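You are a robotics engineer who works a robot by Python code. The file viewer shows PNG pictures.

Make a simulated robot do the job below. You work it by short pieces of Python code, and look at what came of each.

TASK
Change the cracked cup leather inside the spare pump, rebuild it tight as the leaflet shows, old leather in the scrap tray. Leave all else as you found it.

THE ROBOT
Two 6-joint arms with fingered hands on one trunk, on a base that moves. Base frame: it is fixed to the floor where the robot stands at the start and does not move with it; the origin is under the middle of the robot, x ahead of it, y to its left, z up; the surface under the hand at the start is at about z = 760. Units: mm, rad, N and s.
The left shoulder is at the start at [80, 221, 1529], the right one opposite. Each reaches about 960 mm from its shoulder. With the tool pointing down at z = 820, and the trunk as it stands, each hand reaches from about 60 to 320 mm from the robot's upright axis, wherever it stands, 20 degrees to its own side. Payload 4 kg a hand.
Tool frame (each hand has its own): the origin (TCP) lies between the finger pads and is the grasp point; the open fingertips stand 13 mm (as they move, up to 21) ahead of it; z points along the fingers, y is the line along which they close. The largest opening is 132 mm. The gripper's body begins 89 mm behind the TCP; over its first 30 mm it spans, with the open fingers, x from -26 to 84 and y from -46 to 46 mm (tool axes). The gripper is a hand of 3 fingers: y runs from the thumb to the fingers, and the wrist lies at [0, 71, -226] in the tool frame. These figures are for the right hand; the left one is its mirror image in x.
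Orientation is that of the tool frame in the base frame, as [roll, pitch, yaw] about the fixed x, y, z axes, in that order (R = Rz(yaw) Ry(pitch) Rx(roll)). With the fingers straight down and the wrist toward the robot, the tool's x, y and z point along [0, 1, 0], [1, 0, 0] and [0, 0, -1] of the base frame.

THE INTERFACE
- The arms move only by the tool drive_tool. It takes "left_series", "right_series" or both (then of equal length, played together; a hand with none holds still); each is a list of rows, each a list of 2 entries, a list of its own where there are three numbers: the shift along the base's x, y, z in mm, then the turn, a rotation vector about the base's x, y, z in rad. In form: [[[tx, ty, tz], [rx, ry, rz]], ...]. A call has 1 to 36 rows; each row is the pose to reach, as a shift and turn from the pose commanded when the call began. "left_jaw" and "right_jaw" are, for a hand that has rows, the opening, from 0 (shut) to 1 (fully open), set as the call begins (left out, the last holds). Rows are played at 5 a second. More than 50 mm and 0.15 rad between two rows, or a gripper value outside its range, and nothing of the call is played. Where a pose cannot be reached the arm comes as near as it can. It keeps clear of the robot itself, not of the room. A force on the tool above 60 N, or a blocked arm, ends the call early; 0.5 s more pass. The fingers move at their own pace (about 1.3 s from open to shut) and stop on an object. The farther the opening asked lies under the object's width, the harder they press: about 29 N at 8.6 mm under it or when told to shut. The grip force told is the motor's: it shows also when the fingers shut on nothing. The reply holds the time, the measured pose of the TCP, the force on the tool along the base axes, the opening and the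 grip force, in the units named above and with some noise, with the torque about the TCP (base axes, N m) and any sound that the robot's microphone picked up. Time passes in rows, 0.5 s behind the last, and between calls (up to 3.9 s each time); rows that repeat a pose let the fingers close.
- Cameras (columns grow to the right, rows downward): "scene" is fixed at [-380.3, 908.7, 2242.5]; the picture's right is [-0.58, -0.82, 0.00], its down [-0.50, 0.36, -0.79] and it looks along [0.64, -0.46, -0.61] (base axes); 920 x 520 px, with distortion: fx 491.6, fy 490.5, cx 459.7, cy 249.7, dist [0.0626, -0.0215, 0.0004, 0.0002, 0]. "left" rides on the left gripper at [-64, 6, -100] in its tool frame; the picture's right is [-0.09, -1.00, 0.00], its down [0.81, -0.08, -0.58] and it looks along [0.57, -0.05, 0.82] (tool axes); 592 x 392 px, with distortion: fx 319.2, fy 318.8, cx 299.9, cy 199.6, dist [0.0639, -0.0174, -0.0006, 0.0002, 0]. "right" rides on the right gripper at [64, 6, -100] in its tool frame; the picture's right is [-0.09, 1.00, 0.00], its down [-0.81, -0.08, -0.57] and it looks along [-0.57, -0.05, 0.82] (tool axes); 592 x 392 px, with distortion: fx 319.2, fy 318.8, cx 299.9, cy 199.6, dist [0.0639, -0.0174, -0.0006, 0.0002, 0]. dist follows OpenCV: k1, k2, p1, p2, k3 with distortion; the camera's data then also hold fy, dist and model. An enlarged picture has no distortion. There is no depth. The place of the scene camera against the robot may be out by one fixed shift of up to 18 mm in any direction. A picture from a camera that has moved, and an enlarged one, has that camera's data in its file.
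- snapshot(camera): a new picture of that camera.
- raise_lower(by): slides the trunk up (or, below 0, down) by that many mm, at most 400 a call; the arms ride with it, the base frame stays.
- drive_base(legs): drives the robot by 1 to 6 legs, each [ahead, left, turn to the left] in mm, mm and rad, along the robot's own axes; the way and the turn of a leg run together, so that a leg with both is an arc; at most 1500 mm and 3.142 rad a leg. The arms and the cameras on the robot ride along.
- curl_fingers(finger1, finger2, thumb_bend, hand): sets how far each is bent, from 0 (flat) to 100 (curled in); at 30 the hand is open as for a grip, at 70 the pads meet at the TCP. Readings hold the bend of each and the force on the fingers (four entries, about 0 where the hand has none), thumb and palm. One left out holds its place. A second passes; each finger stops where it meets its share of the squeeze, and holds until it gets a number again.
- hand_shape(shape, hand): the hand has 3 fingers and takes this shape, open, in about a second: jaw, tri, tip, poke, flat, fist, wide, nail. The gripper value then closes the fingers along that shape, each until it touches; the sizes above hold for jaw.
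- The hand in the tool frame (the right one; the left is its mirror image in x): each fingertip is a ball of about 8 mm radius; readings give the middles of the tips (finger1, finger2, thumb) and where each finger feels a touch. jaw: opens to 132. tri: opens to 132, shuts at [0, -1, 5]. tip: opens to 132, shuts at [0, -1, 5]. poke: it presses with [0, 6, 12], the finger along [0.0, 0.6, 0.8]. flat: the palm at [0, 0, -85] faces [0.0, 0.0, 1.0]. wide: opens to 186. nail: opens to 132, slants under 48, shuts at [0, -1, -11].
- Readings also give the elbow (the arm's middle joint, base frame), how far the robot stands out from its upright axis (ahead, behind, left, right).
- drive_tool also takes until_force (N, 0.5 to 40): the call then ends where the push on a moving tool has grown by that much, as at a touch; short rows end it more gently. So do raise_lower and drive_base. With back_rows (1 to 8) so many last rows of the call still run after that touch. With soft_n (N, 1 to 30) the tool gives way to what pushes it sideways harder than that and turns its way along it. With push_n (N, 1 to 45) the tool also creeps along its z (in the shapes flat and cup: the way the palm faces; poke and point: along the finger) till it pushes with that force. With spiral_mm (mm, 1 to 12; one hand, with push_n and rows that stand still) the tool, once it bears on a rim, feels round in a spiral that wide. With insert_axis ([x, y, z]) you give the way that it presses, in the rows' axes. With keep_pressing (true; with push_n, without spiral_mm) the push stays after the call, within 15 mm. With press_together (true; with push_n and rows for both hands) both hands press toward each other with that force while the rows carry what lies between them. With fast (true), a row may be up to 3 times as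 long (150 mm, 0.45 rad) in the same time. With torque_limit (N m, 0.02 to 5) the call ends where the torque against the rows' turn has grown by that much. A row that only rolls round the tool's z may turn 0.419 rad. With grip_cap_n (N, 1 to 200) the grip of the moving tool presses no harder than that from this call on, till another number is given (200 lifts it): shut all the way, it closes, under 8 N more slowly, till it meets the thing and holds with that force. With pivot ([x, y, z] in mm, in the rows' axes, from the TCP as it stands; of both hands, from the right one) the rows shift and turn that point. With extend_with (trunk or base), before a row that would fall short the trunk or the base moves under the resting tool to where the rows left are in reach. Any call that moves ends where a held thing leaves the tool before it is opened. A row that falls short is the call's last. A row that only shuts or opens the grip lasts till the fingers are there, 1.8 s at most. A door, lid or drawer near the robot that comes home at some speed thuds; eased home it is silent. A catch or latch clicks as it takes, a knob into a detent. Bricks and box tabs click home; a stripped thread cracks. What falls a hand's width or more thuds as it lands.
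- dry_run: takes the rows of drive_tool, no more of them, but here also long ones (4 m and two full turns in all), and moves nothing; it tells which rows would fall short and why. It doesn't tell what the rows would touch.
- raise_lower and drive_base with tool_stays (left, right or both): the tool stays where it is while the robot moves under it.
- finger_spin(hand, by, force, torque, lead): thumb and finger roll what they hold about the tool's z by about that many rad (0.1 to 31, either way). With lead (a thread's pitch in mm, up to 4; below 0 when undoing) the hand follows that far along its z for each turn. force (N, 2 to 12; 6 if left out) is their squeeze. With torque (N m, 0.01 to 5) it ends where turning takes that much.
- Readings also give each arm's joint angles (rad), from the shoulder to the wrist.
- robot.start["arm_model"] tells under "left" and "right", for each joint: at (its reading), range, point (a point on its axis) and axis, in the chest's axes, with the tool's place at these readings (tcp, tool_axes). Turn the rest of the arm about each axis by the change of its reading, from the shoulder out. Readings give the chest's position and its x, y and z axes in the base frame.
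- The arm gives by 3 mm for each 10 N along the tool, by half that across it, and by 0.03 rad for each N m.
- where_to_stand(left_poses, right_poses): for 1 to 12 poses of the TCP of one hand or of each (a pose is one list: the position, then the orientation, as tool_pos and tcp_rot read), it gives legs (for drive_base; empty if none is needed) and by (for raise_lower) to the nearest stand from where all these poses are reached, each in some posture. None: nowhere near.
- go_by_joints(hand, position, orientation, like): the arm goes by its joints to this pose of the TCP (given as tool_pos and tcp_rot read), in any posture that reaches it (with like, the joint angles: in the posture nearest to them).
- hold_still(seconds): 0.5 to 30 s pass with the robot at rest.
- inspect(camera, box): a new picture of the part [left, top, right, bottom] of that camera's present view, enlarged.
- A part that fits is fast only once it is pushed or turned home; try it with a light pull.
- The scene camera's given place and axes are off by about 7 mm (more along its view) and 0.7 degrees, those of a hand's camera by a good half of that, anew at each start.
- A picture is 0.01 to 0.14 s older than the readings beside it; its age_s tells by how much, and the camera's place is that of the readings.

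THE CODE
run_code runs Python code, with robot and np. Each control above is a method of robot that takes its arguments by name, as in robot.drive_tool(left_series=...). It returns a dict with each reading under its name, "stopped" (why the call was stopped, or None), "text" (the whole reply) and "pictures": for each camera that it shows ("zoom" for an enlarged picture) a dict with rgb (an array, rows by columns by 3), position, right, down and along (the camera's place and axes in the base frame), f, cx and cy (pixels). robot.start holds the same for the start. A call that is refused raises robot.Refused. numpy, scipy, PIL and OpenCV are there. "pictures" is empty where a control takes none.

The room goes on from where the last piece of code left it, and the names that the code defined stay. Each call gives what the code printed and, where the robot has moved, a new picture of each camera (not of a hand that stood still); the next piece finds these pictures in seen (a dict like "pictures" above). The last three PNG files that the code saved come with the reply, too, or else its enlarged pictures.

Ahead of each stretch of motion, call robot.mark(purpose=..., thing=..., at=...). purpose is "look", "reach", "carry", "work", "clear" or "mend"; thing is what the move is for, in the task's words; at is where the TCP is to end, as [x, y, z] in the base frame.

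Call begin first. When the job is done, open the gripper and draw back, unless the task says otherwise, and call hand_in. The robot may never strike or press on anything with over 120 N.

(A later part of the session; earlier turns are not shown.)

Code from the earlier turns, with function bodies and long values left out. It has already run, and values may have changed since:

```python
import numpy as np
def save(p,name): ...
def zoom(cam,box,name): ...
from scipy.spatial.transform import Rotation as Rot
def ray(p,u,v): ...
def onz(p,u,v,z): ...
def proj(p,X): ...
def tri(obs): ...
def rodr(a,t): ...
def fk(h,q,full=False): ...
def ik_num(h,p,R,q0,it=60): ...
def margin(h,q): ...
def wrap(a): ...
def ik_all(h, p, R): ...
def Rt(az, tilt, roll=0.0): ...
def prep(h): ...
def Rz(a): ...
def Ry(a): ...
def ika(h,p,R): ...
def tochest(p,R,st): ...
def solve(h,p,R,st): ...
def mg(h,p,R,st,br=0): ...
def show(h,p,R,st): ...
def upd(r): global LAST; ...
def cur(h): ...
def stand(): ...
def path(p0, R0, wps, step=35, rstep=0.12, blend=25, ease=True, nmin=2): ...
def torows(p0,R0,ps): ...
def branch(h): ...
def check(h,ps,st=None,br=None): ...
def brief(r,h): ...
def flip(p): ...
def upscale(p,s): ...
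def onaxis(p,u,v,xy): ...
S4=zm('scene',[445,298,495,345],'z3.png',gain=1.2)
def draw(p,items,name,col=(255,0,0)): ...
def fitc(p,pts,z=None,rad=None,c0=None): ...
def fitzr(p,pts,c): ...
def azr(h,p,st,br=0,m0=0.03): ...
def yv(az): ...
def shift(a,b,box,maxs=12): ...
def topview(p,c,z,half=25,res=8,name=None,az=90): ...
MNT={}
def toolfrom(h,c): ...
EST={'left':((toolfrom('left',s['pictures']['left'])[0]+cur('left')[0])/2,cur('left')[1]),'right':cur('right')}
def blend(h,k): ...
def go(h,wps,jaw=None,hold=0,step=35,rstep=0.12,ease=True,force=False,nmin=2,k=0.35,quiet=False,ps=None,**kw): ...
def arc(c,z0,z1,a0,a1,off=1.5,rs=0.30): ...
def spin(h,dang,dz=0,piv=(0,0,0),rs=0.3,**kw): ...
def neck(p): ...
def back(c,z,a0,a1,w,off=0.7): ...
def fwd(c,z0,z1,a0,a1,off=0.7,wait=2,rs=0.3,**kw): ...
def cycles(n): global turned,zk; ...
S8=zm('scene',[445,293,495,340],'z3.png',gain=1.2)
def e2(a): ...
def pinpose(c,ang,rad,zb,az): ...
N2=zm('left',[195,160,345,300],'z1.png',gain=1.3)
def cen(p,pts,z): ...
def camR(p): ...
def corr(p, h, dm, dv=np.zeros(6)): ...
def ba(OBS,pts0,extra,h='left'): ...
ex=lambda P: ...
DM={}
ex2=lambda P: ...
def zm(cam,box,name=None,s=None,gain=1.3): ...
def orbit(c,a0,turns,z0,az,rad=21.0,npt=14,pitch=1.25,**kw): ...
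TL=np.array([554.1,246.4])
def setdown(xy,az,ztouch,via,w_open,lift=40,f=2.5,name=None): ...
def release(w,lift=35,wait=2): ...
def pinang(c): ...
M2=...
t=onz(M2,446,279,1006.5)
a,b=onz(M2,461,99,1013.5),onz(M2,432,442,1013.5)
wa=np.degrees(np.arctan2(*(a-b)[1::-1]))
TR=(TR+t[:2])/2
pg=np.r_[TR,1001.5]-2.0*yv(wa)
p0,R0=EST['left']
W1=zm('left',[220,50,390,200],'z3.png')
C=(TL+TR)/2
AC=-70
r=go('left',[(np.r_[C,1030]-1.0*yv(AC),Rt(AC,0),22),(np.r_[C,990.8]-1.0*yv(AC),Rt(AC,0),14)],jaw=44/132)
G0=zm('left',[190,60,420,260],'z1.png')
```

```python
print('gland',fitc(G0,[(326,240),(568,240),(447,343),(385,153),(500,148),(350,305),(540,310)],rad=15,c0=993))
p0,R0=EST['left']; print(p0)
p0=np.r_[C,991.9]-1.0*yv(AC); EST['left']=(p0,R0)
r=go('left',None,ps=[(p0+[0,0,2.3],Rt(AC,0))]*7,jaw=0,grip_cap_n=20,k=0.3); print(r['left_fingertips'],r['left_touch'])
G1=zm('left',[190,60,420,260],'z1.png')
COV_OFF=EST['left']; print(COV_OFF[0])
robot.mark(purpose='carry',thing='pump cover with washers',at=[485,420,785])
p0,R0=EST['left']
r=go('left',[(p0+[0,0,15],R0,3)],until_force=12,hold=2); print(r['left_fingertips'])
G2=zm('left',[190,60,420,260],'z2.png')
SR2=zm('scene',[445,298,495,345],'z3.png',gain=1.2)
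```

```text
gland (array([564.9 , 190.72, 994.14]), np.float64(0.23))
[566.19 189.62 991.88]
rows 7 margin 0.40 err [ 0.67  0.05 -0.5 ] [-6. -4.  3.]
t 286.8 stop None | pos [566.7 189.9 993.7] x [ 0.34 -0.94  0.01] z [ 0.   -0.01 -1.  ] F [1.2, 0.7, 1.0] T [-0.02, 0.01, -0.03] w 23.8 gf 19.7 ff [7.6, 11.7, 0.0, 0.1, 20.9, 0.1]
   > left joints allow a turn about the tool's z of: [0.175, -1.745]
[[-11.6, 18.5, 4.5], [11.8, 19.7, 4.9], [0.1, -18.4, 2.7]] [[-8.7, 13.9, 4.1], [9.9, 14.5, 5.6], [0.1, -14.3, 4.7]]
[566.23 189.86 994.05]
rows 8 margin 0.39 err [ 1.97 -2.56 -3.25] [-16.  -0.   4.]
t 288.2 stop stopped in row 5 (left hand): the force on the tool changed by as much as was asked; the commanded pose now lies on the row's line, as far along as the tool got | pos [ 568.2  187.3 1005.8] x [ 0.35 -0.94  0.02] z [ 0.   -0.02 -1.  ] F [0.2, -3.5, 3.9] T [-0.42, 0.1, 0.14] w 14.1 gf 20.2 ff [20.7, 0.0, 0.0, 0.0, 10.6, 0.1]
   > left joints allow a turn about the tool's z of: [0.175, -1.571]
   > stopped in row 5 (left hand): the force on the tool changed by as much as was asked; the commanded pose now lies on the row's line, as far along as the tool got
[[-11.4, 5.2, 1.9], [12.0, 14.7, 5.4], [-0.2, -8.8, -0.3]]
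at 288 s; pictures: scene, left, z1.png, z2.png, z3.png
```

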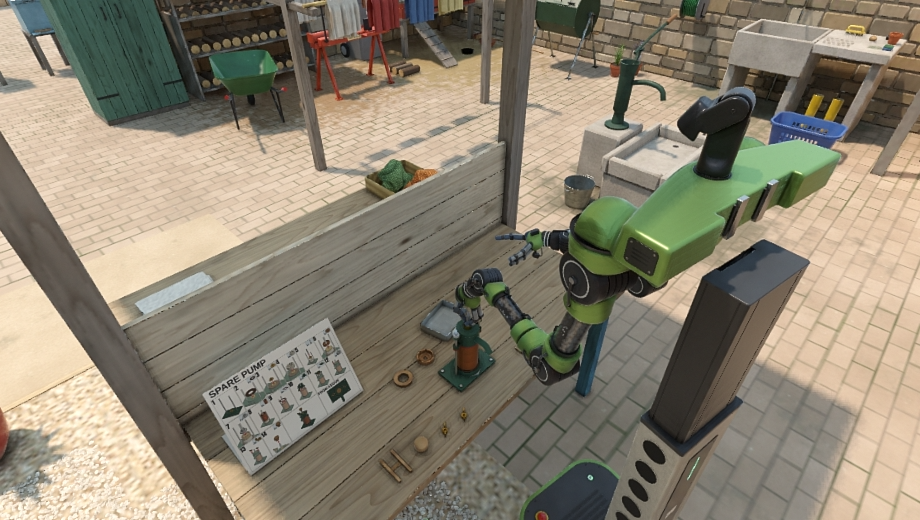

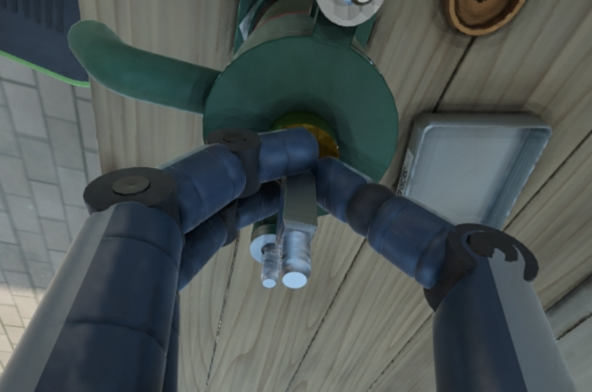

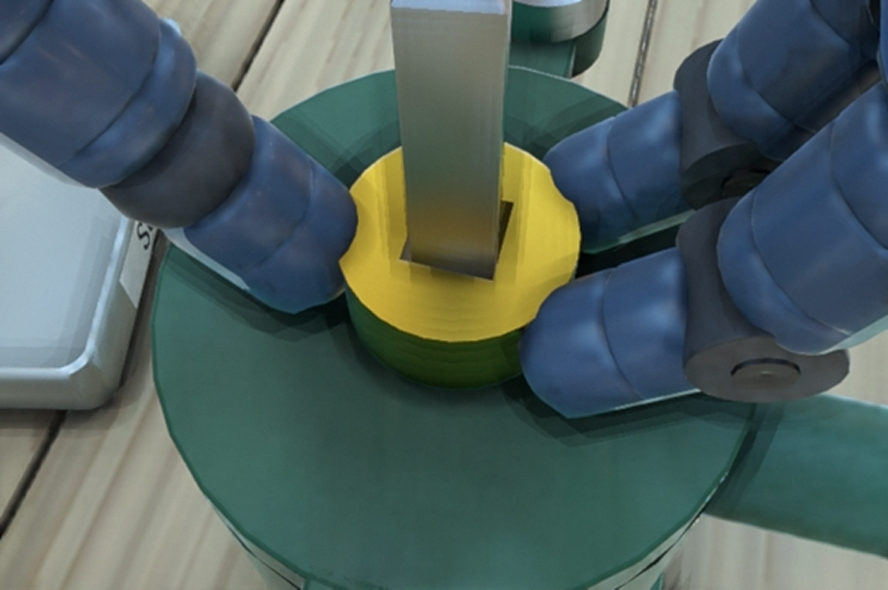

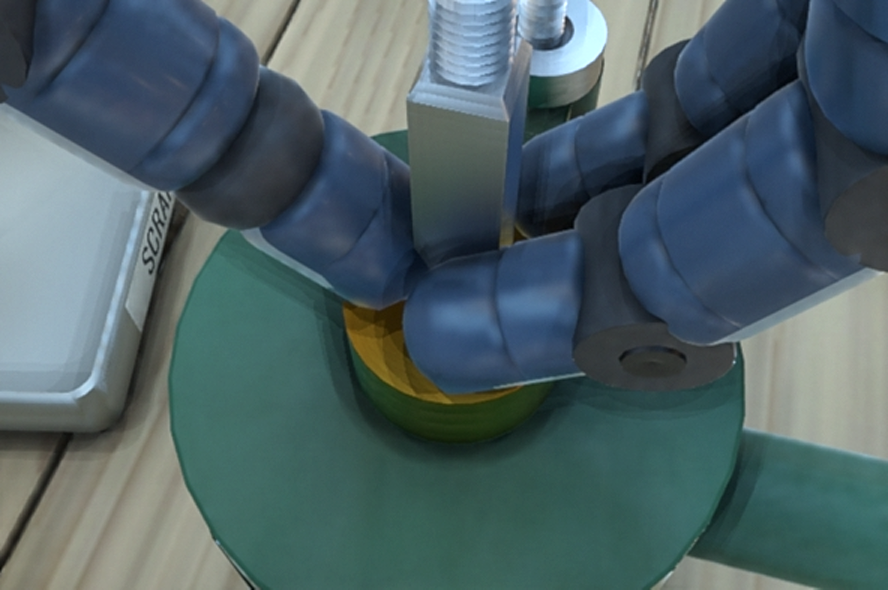

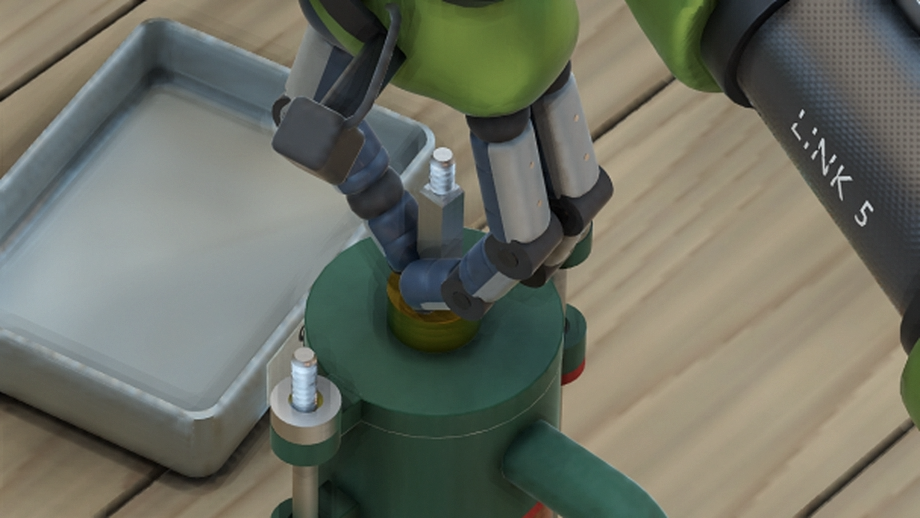

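```python
robot.mark(purpose='mend',thing='pump cover',at=[565,190,976])
C=np.array([565.0,189.9])
pg=np.r_[C,976.5]+0.0*yv(AC)
p0,R0=EST['left']
r=go('left',None,ps=[(np.r_[C,1007],Rt(AC,0))]*4+path(np.r_[C,1007],Rt(AC,0),[(pg,Rt(AC,0))],step=12),jaw=98/132,k=0.6)
G0=zm('left',[150,40,460,290],'z1.png')
print('gland',proj(G0,[*C,994]))
```

```text
rows 8 margin 0.39 err [-1.8  2.4 -0.4] [15. -3. -1.]
t 290.5 stop None | pos [563.2 192.3 976.1] x [ 0.34 -0.94 -0.01] z [ 0.    0.01 -1.  ] F [0.7, 0.1, -0.1] T [0.0, 0.06, 0.02] w 97.6 gf 0.0 ff [0.1, 0.0, 0.0, 0.1, 0.0, 0.1]
   > left joints allow a turn about the tool's z of: [0.175, -1.745]
gland [[426.23 162.18]]
at 290 s; pictures: scene, left, z1.png
```

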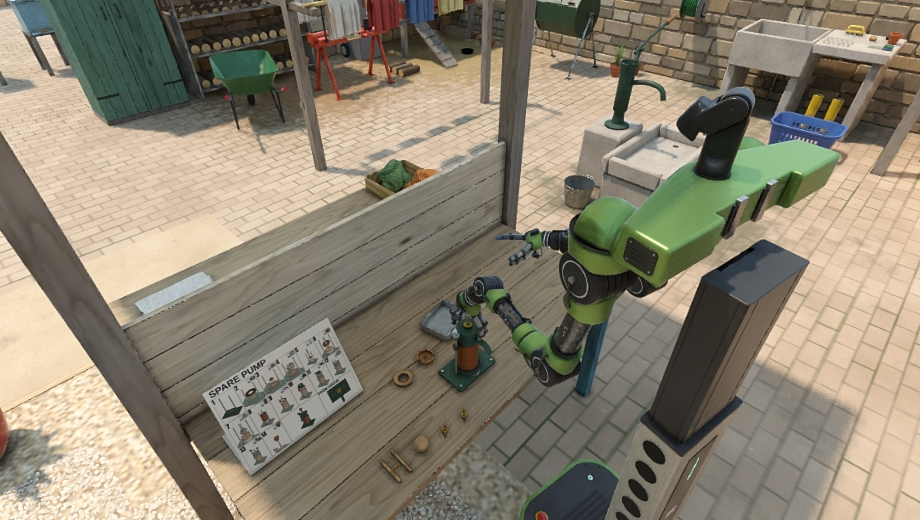

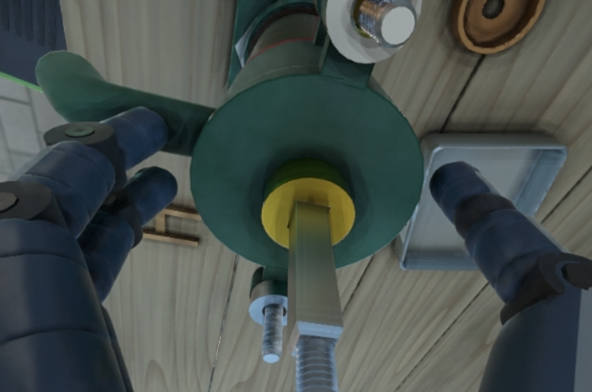

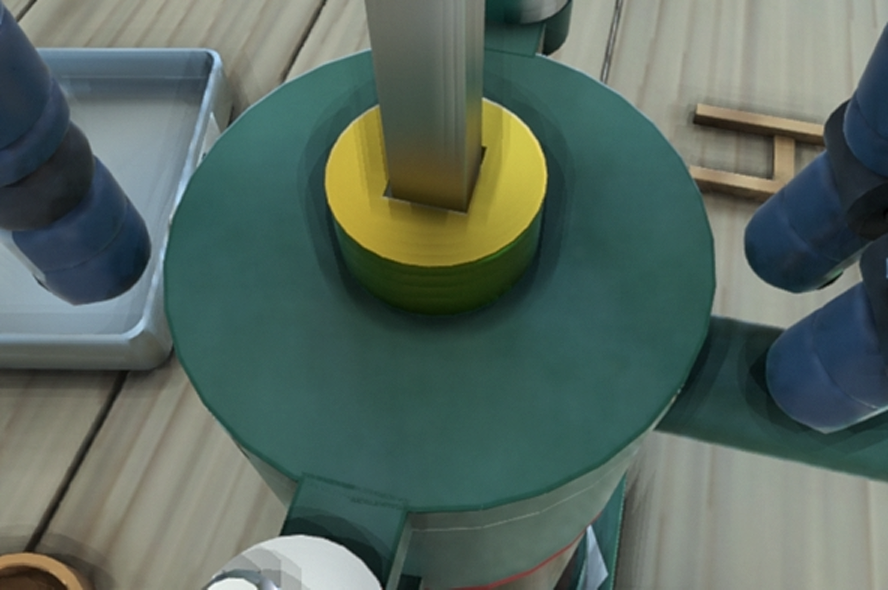

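```python
print('gland',fitc(G0,[(325,180),(547,180),(436,266),(378,104),(485,98),(350,236),(522,236)],rad=15,c0=993),'cover',fitc(G0,[(165,290),(716,290),(440,512),(372,50),(545,55),(230,435),(660,425)],rad=41,c0=979))
blend('left',0.6)
pg=np.r_[C,976.3]+0.3*yv(AC)
r=go('left',None,ps=[(pg,Rt(AC,0))]*8,jaw=0,grip_cap_n=200,k=0.3); print(r['left_fingertips'],r['left_touch'])
G1=zm('left',[150,40,460,290],'z1.png')
COV_OFF=EST['left']; p0,R0=EST['left']
robot.mark(purpose='carry',thing='pump cover with washers',at=[485,420,775])
r=go('left',[(p0+[0,0,4.5],R0,1.5)],hold=3,k=0); print(r['left_fingertips'],r['left_touch'])
G2=zm('left',[150,40,460,290],'z2.png')
SR2=zm('scene',[445,298,495,345],'z3.png',gain=1.2)
```

```text
gland (array([563.06, 190.72, 994.  ]), np.float64(0.23)) cover (array([562.86, 190.5 , 979.47]), np.float64(0.38))
rows 8 margin 0.42 err [-1.62  0.1   0.9 ] [ 8.  4. -6.]
t 292.6 stop None | pos [563.1 189.9 977.2] x [ 0.34 -0.94 -0.01] z [-0.    0.01 -1.  ] F [-3.2, 1.6, 3.9] T [-0.03, 0.2, -0.06] w 74.6 gf 0.1 ff [0.1, 0.3, 0.0, 0.0, 0.1, 0.1]
   > left joints allow a turn about the tool's z of: [0.175, -1.745]
Traceback (most recent call last):
  File "code56", line 5, in <module>
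    r=go('left',None,ps=[(pg,Rt(AC,0))]*8,jaw=0,grip_cap_n=200,k=0.3); print(r['left_fingertips'],r['left_touch'])
                                                                                                  ~^^^^^^^^^^^^^^
KeyError: 'left_touch'
at 293 s; pictures: scene, left
```

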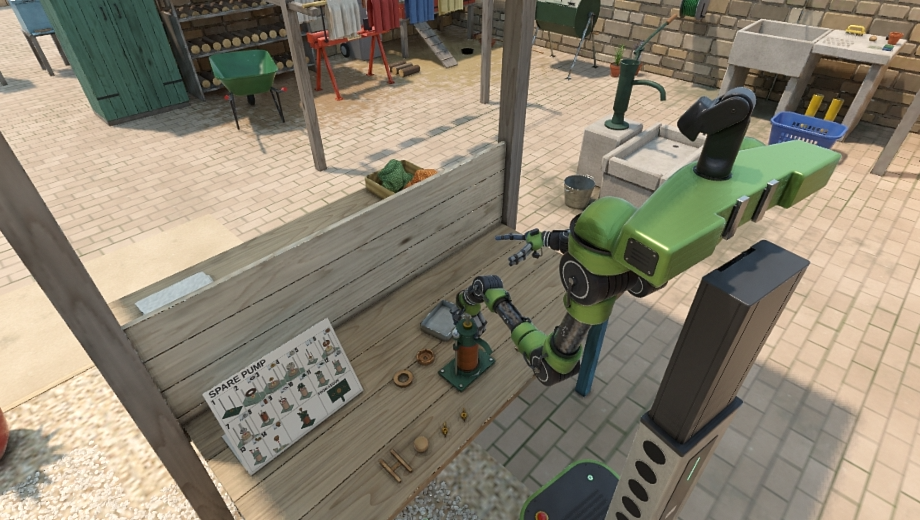

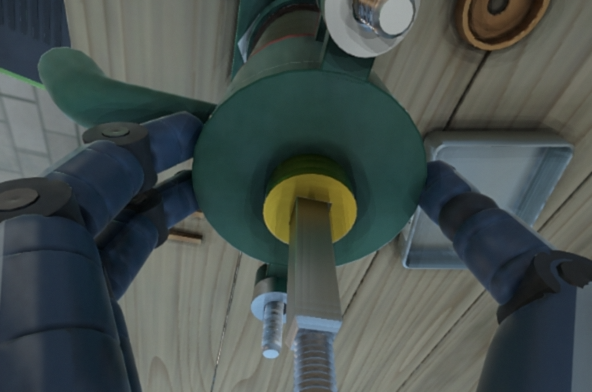

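```python
print(r['text'])
r=upd(robot.hold_still(seconds=0.6)); brief(r,'left'); print(r['left_fingertips'],r.get('left_touch'),r['left_bend'])
G1=zm('left',[150,40,460,290],'z1.png')
SR2=zm('scene',[445,298,495,345],'z3.png',gain=1.2)
```

```text
t: 292.6
left_tool_pos: [563.1, 189.9, 977.2]
left_tcp_rot: [3.141, 0.009, -1.228]
left_contact_force: [-3.2, 1.6, 3.9]
left_mean force: [-0.9, 1.11, 2.45]
left_torque: [-0.03, 0.2, -0.06]
left_grip_width: 74.6
left_gripper_force: 0.1
left_shape: tip
left_bend: [49.0, 49.0, 47.0]
left_finger forces: [0.1, 0.3, 0.0, 0.0, 0.1, 0.1]
left_fingertips: [[-12.3, 43.9, 4.2], [12.0, 42.9, 5.3], [-0.9, -48.9, 3.5]]
left_joint angles: [-0.133, 0.103, 0.0, 1.548, -0.356, -1.042, -2.583]
left_elbow: [153.0, 208.3, 1216.3]
right_tool_pos: [700.1, -80.2, 1115.6]
right_tcp_rot: [-3.129, 1.398, -1.906]
right_contact_force: [0.8, 0.4, 0.6]
right_mean force: [-0.03, 0.11, -0.01]
right_torque: [0.02, -0.02, -0.03]
right_grip_width: 131.9
right_gripper_force: 0.1
right_shape: jaw
right_bend: [30.0, 30.0, 30.0]
right_finger forces: [0.0, 0.0, 0.1, 0.0, 0.1, 0.0]
right_fingertips: [[11.2, 73.8, 4.6], [-12.2, 74.2, 5.6], [-0.1, -76.0, 4.5]]
right_joint angles: [0.093, 0.286, 0.0, 1.164, -1.625, 0.607, -0.138]
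right_elbow: [225.4, -232.0, 1232.1]
left joints allow a turn about the tool's z of: [0.175, -1.745]
trunk travel left (down, up): [-836.0, 4.0]
robot x, y, heading: [3.3, -1.0, 0.0]
stands out: [785.0, 290.0, 301.0, 320.0]
chest position: [2.8, -0.2, 1582.8]
chest axes: [[1.0, 0.0, -0.0017], [0.0, 1.0, 0.0001], [0.0017, -0.0001, 1.0]]
t 293.2 stop None | pos [563.5 192.3 981. ] x [ 0.33 -0.94 -0.01] z [-0.    0.01 -1.  ] F [1.5, 5.3, -1.3] T [0.03, 0.02, -0.14] w 65.4 gf 29.6 ff [0.3, 0.1, 0.0, 0.1, 0.0, 0.1]
[[-11.6, 39.3, 5.2], [12.0, 42.4, 4.4], [-0.2, -43.1, 2.8]] None [51.0, 50.0, 48.0]
at 294 s; pictures: scene, left, z1.png, z3.png
```

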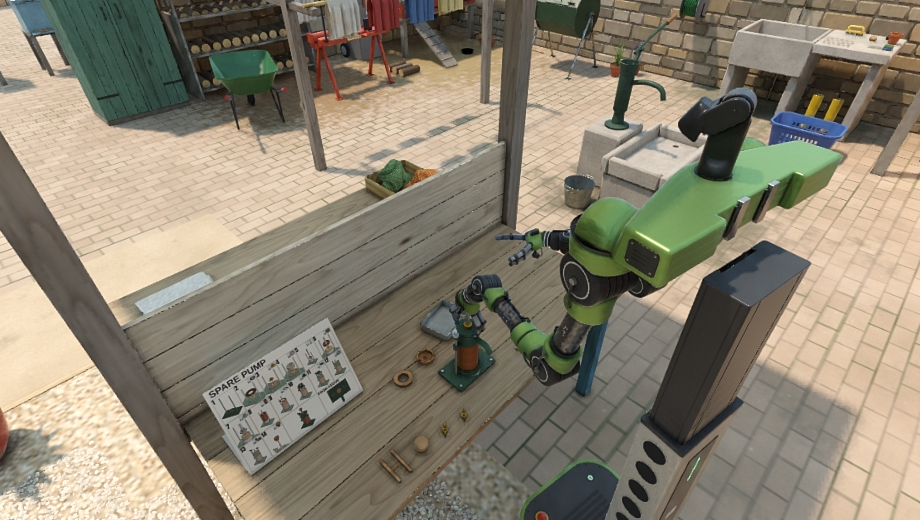

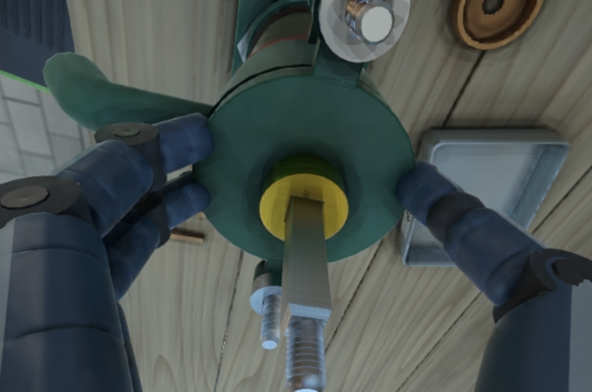

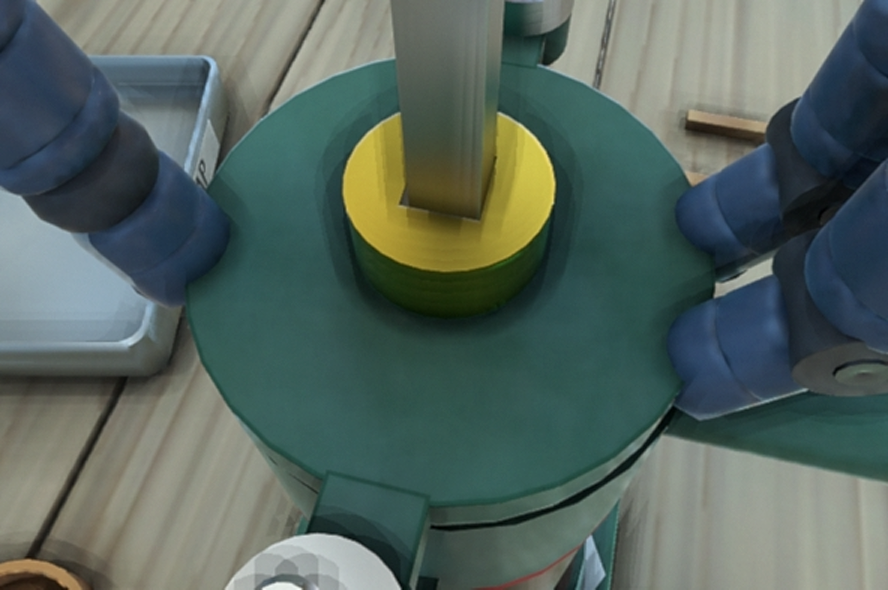

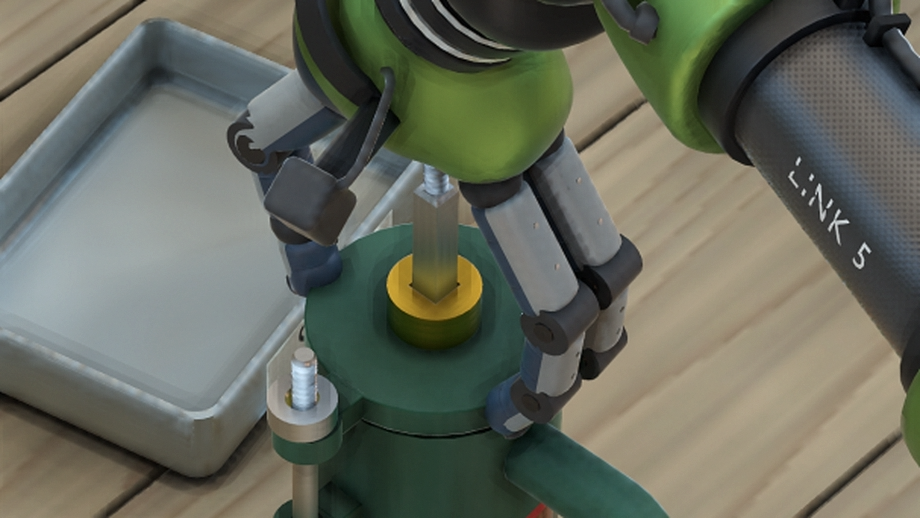

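```python
robot.mark(purpose='mend',thing='pump cover',at=[564,190,975])
p0,R0=EST['left']; print(p0)
r=go('left',None,hold=4,jaw=90/132,k=0.5); print(r['left_fingertips'],r.get('left_touch'),r['left_mean force'])
G1=zm('left',[150,40,460,290],'z1.png')
SR2=zm('scene',[445,298,495,345],'z3.png',gain=1.2)
```

```text
[564.23 189.83 976.57]
rows 4 margin 0.42 err [ 1.37  3.47 15.13] [  4.   3. -20.]
t 298.3 stop None | pos [565.6 193.3 991.7] x [ 0.32 -0.95 -0.01] z [-0.    0.01 -1.  ] F [-0.4, 0.7, 0.8] T [-0.03, -0.02, -0.02] w 89.8 gf 0.0 ff [0.0, 0.0, 0.1, 0.0, 0.0, 0.1]
   > left joints allow a turn about the tool's z of: [0.175, -1.745]
[[-12.6, 54.2, 5.3], [11.5, 53.2, 4.8], [0.1, -53.8, 3.8]] None [0.18, -0.13, 1.61]
at 298 s; pictures: scene, left, z1.png, z3.png
```

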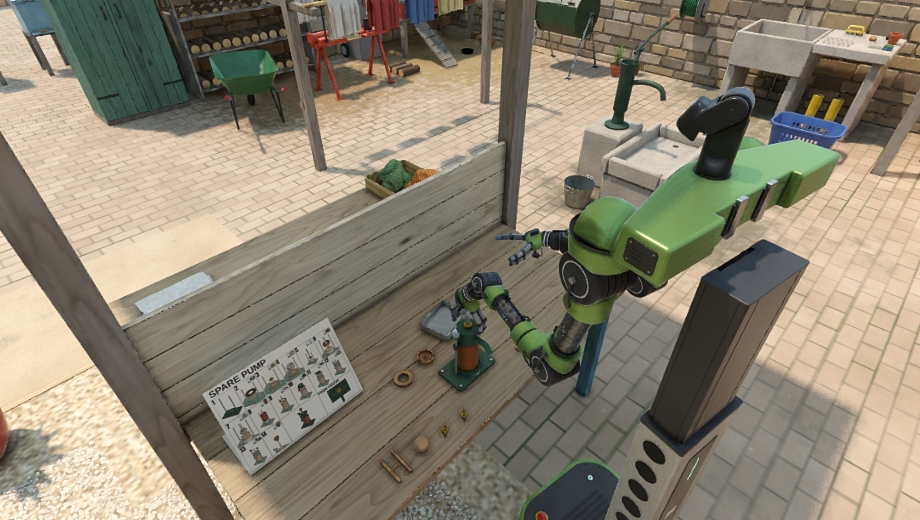

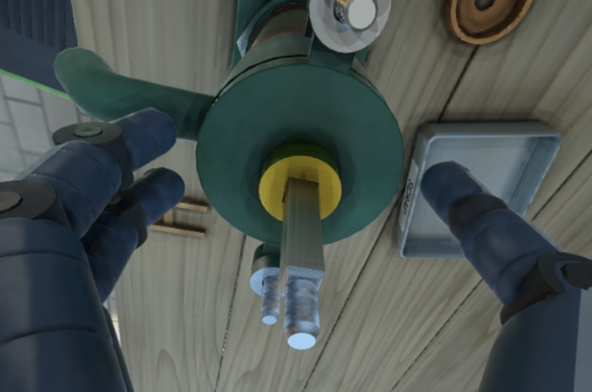

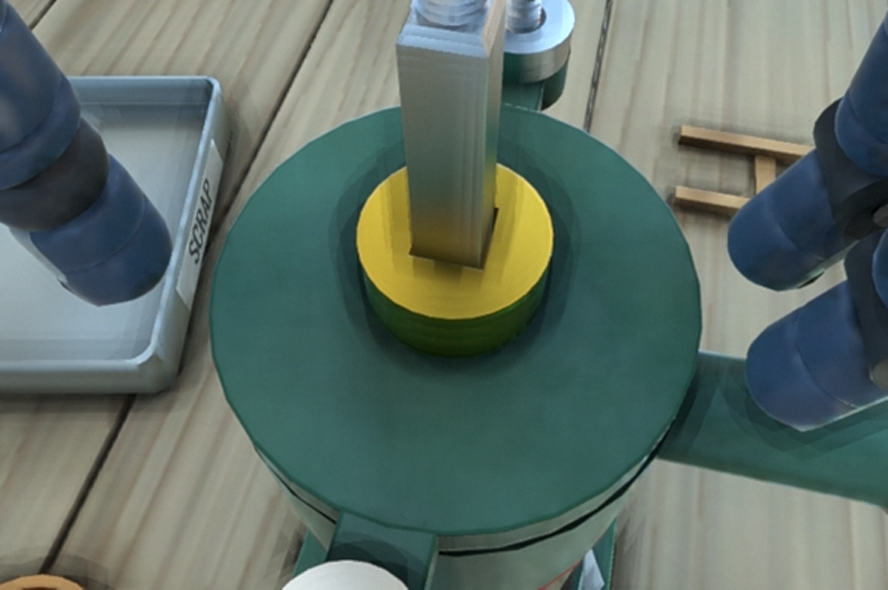

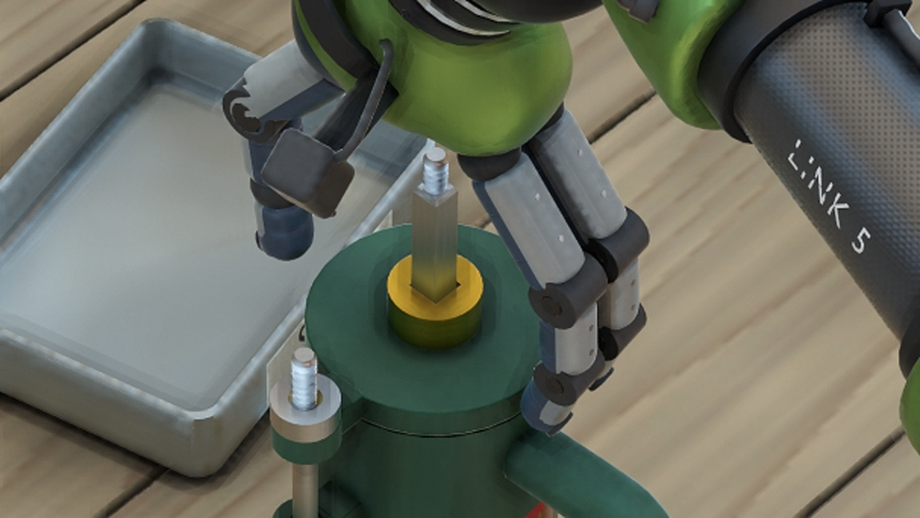

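```python
print('gland',fitc(G1,[(357,238),(553,238),(455,319),(406,167),(500,164),(380,292),(530,292)],rad=15,c0=993),'cover',fitc(G1,[(211,320),(702,320),(450,535),(400,106),(505,106),(258,450),(660,440)],rad=41,c0=979))
print('rod top',onaxis(S8,435,211,C+[8.0,8.1]),onaxis(S8,434,340,C+[8.0,8.1]),onaxis(N2,341,75,np.array([563.7,192.9])))
print(shift(S4,SR2,(380,290,490,355)),shift(S4,SR2,(265,405,345,470)))
EST['left']=cur('left')
C=np.array([564.3,190.3])
pg=np.r_[C,975.5]+0.3*yv(AC)
r=go('left',[(pg,Rt(AC,0))],step=8,jaw=92/132,hold=1,k=0.5); print(r['left_fingertips'],r.get('left_touch'))
r=go('left',None,hold=5,jaw=75/132,grip_cap_n=6,k=0.0); print(r['left_fingertips'],r.get('left_touch'),r['left_mean force'])
G1=zm('left',[150,40,460,290],'z1.png')
SR2=zm('scene',[445,298,495,345],'z3.png',gain=1.2)
```

```text
gland (array([563.92, 189.99, 994.51]), np.float64(0.14)) cover (array([564.05, 189.61, 979.43]), np.float64(0.2))
rod top (array([ 572.93,  197.91, 1050.84]), 0.1) (array([572.78, 197.7 , 993.81]), 0.4) (array([ 564.17,  193.56, 1050.69]), 0.8)
(array([ 1.48, -1.4 ]), 0.99) (array([ 1.07, -1.37]), 0.433)
rows 5 margin 0.38 err [ 2.78 -0.4  -4.1 ] [-8. 33.  7.]
t 299.9 stop None | pos [566.8 189.8 971.4] x [ 0.35 -0.94 -0.  ] z [-0.03 -0.01 -1.  ] F [-0.1, 7.3, 27.4] T [-0.25, 1.61, -0.43] w 90.8 gf 0.2 ff [27.2, 0.0, 0.0, 0.0, 0.0, 0.1]
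   > left joints allow a turn about the tool's z of: [0.349, -1.92]
[[-11.9, 56.2, 4.7], [11.5, 54.0, 5.4], [0.3, -55.9, 4.2]] [[-10.4, 59.2, 11.7], None, None]
rows 5 margin 0.42 err [-0.91 -0.4  -4.35] [-3. 14.  6.]
t 301.6 stop None | pos [564.5 189.6 969.1] x [ 0.35 -0.94 -0.  ] z [-0.03 -0.01 -1.  ] F [-0.4, 6.9, 24.5] T [-0.23, 1.41, -0.38] w 77.1 gf 5.9 ff [24.2, 2.2, 0.0, 0.0, 5.8, 0.0]
   > left joints allow a turn about the tool's z of: [0.349, -1.92]
[[-12.4, 55.6, 3.1], [12.3, 45.5, 4.9], [0.2, -45.4, 3.7]] [[-9.9, 57.8, 11.6], [11.0, 39.2, 4.3], [-0.3, -40.2, 2.9]] [-0.42, 6.55, 24.45]
at 302 s; pictures: scene, left, z1.png, z3.png
```

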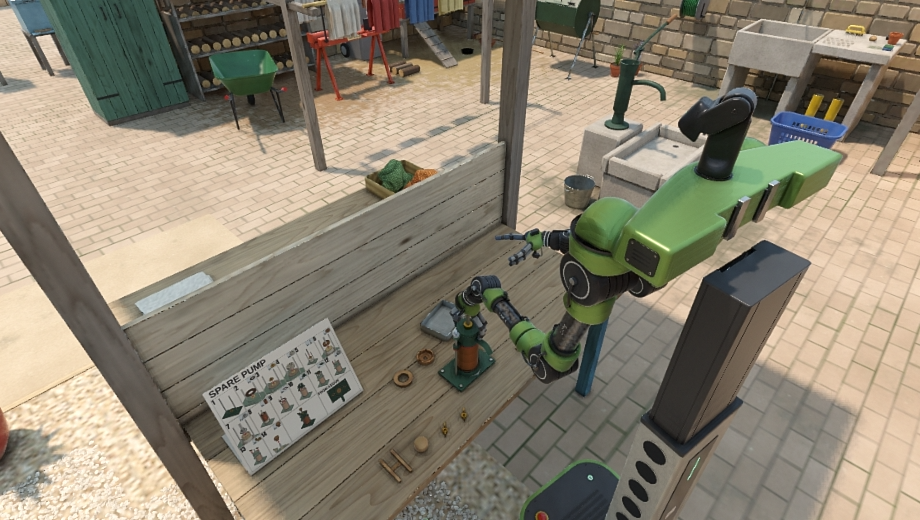

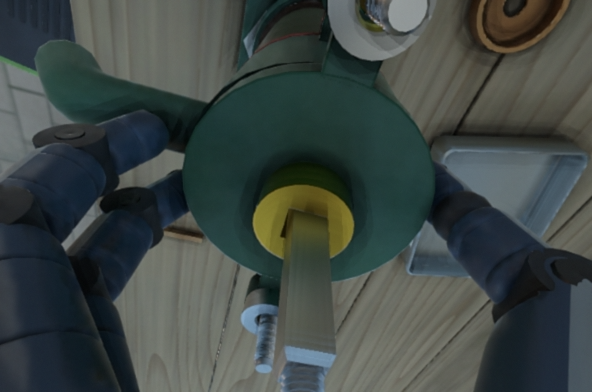

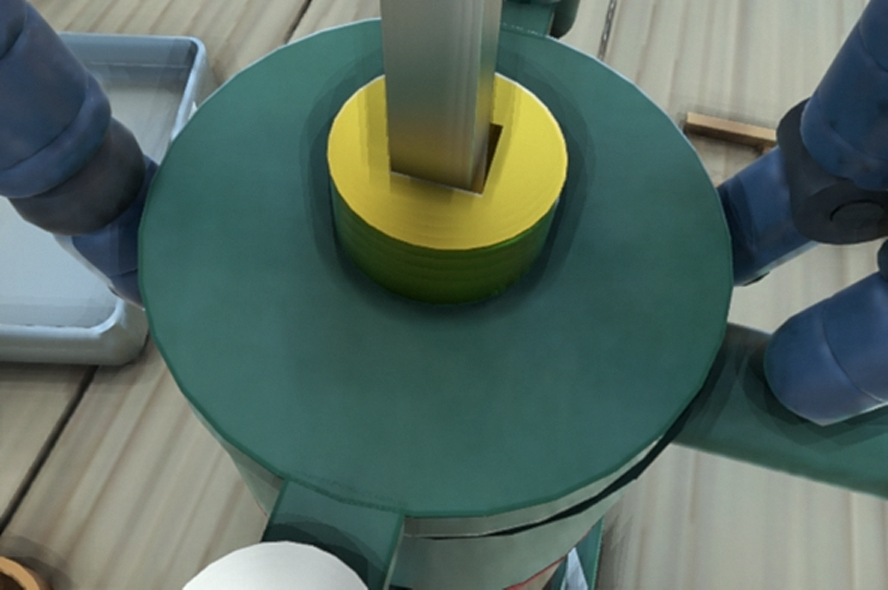

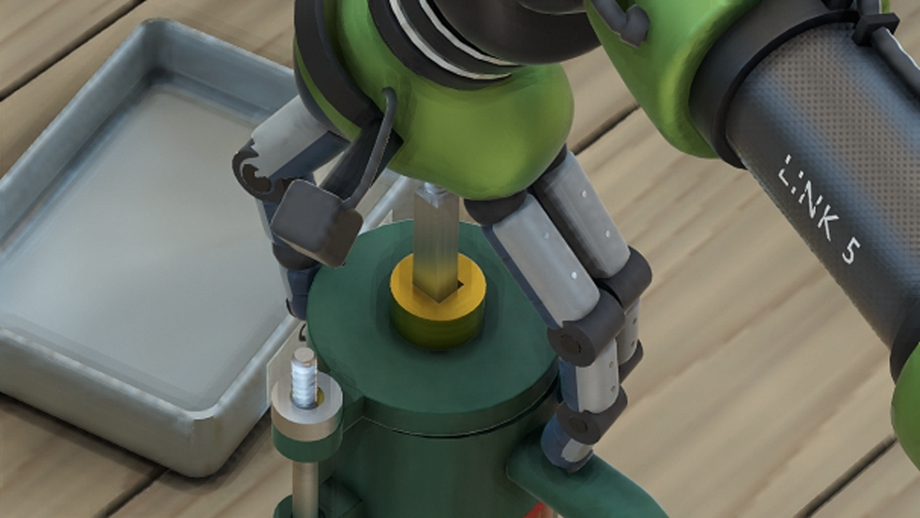

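```python
robot.mark(purpose='mend',thing='pump cover',at=[564,190,976])
r=upd(robot.drive_tool(left_series=[[[0,0,5],[0,0,0]],[[0,0,11],[0,0,0]],[[0,0,15],[0,0,0]],[[0,0,15],[0,0,0]],[[0,0,15],[0,0,0]]],left_jaw=92/132)); brief(r,'left'); print(r['left_fingertips'],r.get('left_touch'),r['left_mean force'])
G1=zm('left',[150,40,460,290],'z1.png')
SR2=zm('scene',[445,298,495,345],'z3.png',gain=1.2)
SR3=zm('scene',[440,320,500,390],'z2.png',gain=1.2)
```

```text
t 303.1 stop None | pos [562.5 187.8 975.6] x [ 0.36 -0.93  0.  ] z [-0. -0. -1.] F [0.1, 0.1, 3.4] T [-0.07, 0.17, -0.01] w 92.5 gf 0.1 ff [0.0, 0.0, 0.0, 0.1, 0.0, 0.0]
   > left joints allow a turn about the tool's z of: [0.349, -1.745]
[[-13.2, 54.9, 5.1], [12.0, 53.9, 5.0], [-0.1, -55.6, 4.1]] None [-0.1, -0.1, 1.88]
at 303 s; pictures: scene, left, z1.png, z3.png, z2.png
```

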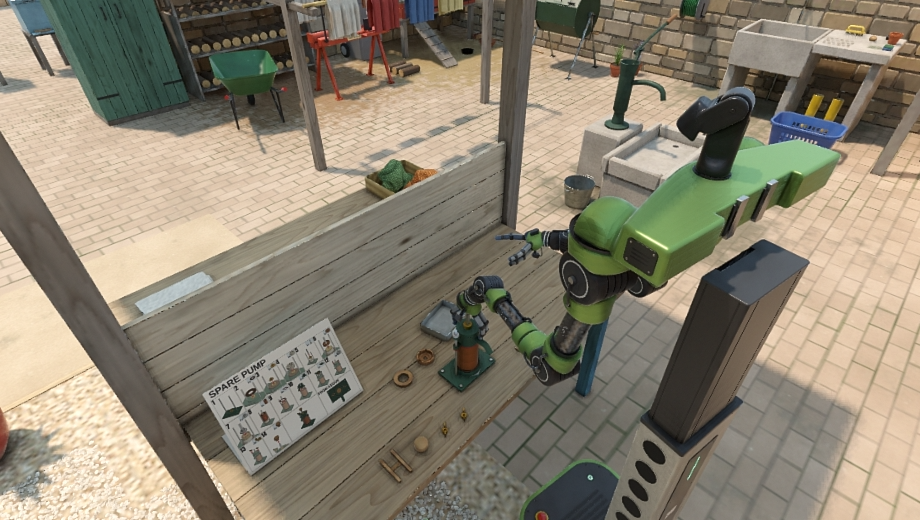

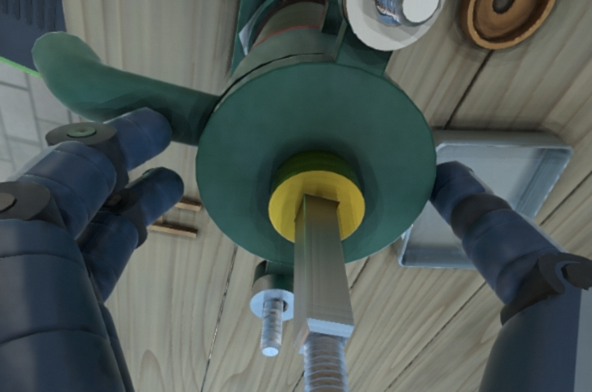

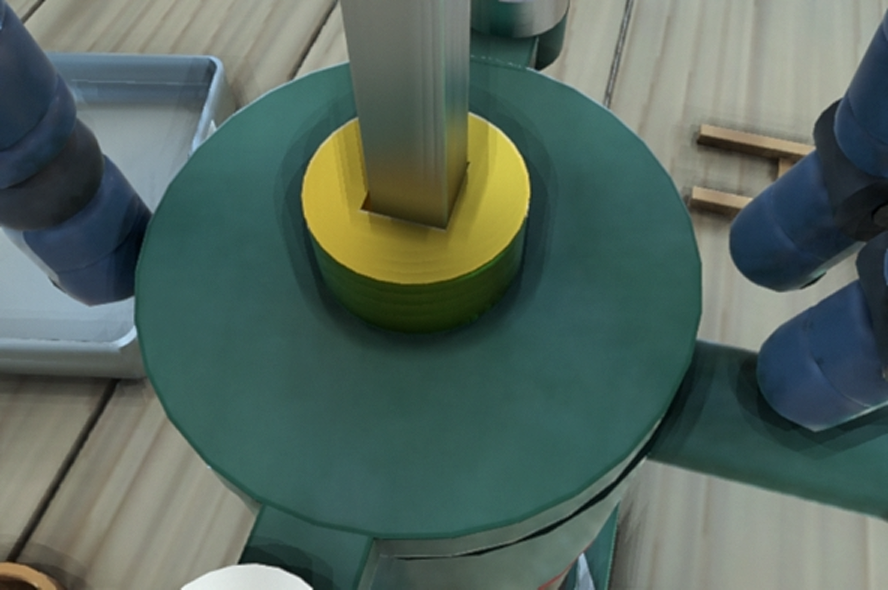

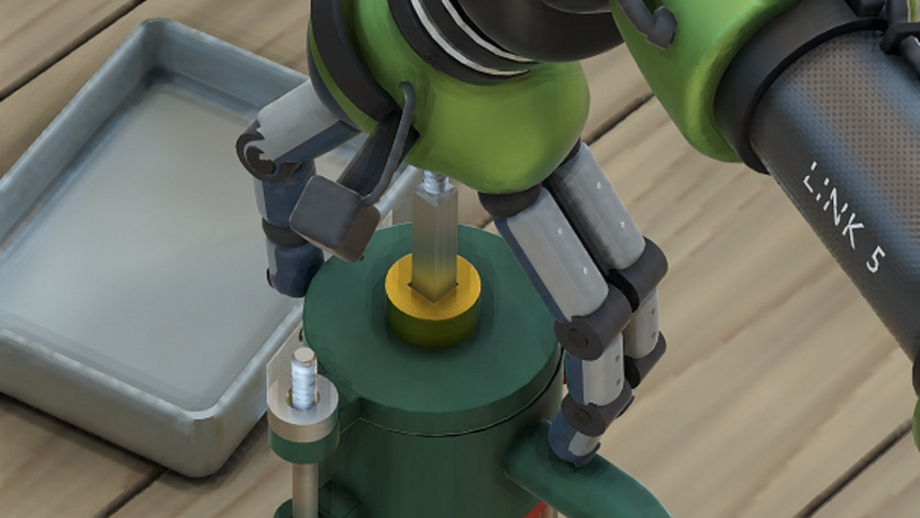

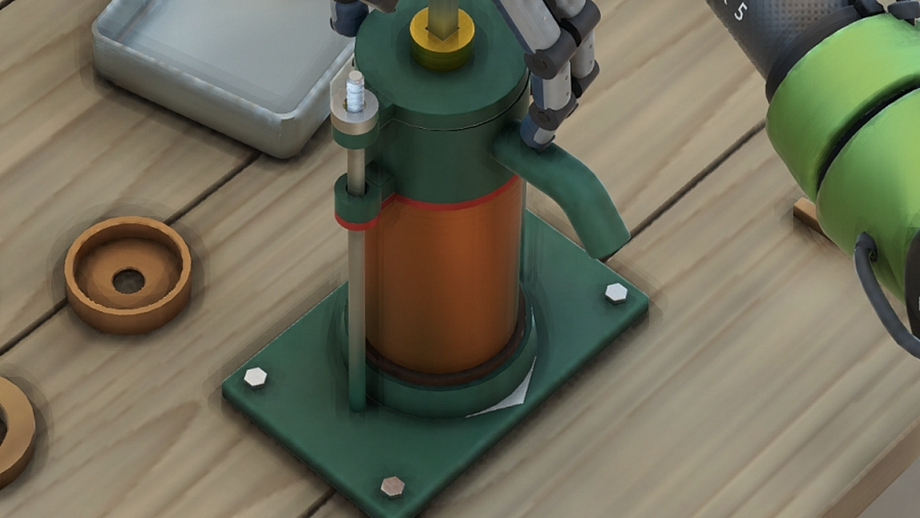

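```python
print('gland',fitc(G1,[(302,195),(530,195),(418,283),(357,118),(470,114),(330,254),(502,254)],rad=15,c0=993),'cover',fitc(G1,[(135,300),(702,300),(420,539),(349,63),(520,66),(210,467),(650,450)],rad=41,c0=979))
EST['left']=cur('left'); EST['left']=(EST['left'][0]-[0,0,0.6],EST['left'][1])
C=np.array([564.8,190.0]); AC=-42
r=go('left',[(np.r_[C,981],Rt(-66,0),4),(np.r_[C,981],Rt(-48,0)),(np.r_[C,976.3]+0.3*yv(AC),Rt(AC,0),4)],jaw=94/132,hold=1,k=0.6,until_force=8)
G1=zm('left',[150,40,460,290],'z1.png')
```

```text
gland (array([565.42, 190.28, 993.28]), np.float64(0.24)) cover (array([564.96, 190.56, 979.39]), np.float64(0.83))
rows 8 margin 0.47 err [ 0.4  -1.78  0.1 ] [-0. -3. -4.]
t 304.9 stop None | pos [565.  188.  976.4] x [ 0.74 -0.67  0.  ] z [ 0. -0. -1.] F [-0.1, -0.1, -0.1] T [-0.02, 0.04, -0.01] w 93.5 gf 0.0 ff [0.1, 0.1, 0.0, 0.0, 0.0, 0.0]
   > left joints allow a turn about the tool's z of: [0.698, -1.396]
at 305 s; pictures: scene, left, z1.png
```

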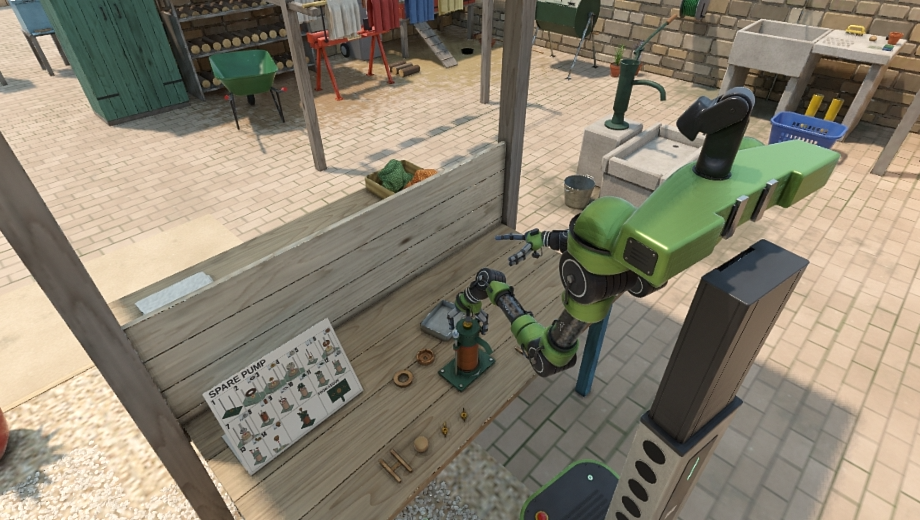

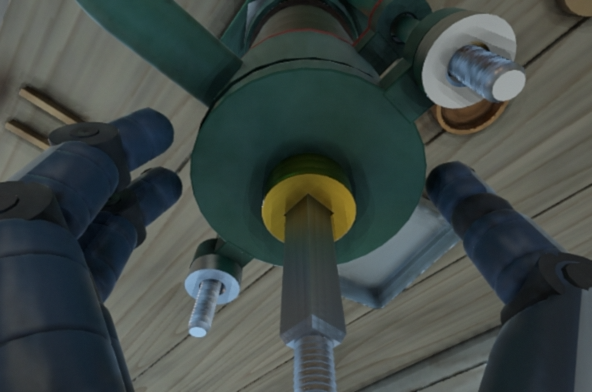

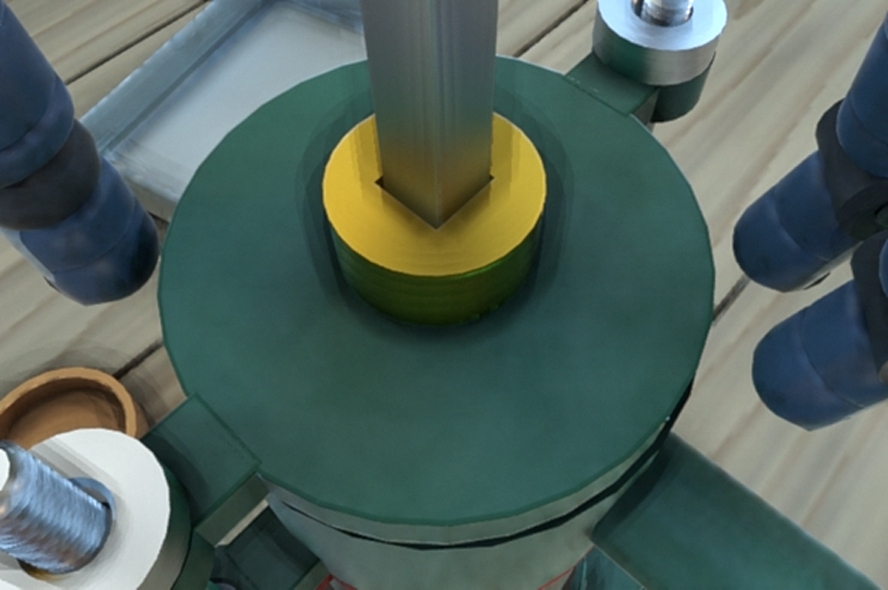

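```python
def toolof(p,h='left'):
    Rc=np.stack([p['right'],p['down'],p['along']],1).astype(float)
    if p.get('isflip'): Rc=Rc*np.array([-1,-1,1])
    dm=DM.get(h,np.zeros(6)); Rm=Rot.from_rotvec(dm[3:]).as_matrix()@MNT[h][1]
    R=Rot.from_matrix(Rc@Rm.T).as_matrix(); return np.array(p['position'])-R@(MNT[h][0]+dm[:3]),R
def intool(p,X,h='left'): t,R=toolof(p,h); return R.T@(np.array(X)-t)
x,_=fitc(G1,[(160,290),(715,290),(440,525),(367,60),(520,58),(190,395),(262,465),(660,430)],rad=41,c0=979); d=intool(G1,x); print(x,_,d,toolof(G1)[0])
p0,R0=EST['left']; pg=p0+R0@np.array([d[0],d[1]+0.3,0])
r=go('left',None,ps=[(pg,R0)]*6,jaw=74/132,grip_cap_n=8,k=0.0); print(r['left_fingertips'],r.get('left_touch'),r['left_mean force'])
G2=zm('left',[150,40,460,290],'z1.png')
```

```text
[564.95 189.58 979.92] 0.53 [ 1.2  -0.34 -2.79] [563.84 190.14 977.12]
rows 6 margin 0.74 err [ 0.24  0.07 -2.56] [-0. -1. -2.]
t 306.7 stop None | pos [566.  188.  973.8] x [ 0.74 -0.67  0.  ] z [ 0. -0. -1.] F [0.8, 0.3, 2.1] T [0.0, -0.01, -0.04] w 71.8 gf 1.0 ff [1.2, 0.9, 0.1, 0.0, 2.5, 0.0]
   > left joints allow a turn about the tool's z of: [0.698, -1.396]
[[-12.1, 43.7, 4.8], [12.0, 42.9, 5.9], [0.8, -46.0, 4.3]] [[-10.8, 39.6, 4.0], [10.0, 38.3, 6.1], [0.5, -41.3, 3.5]] [0.27, 0.22, 0.89]
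at 307 s; pictures: scene, left, z1.png
```

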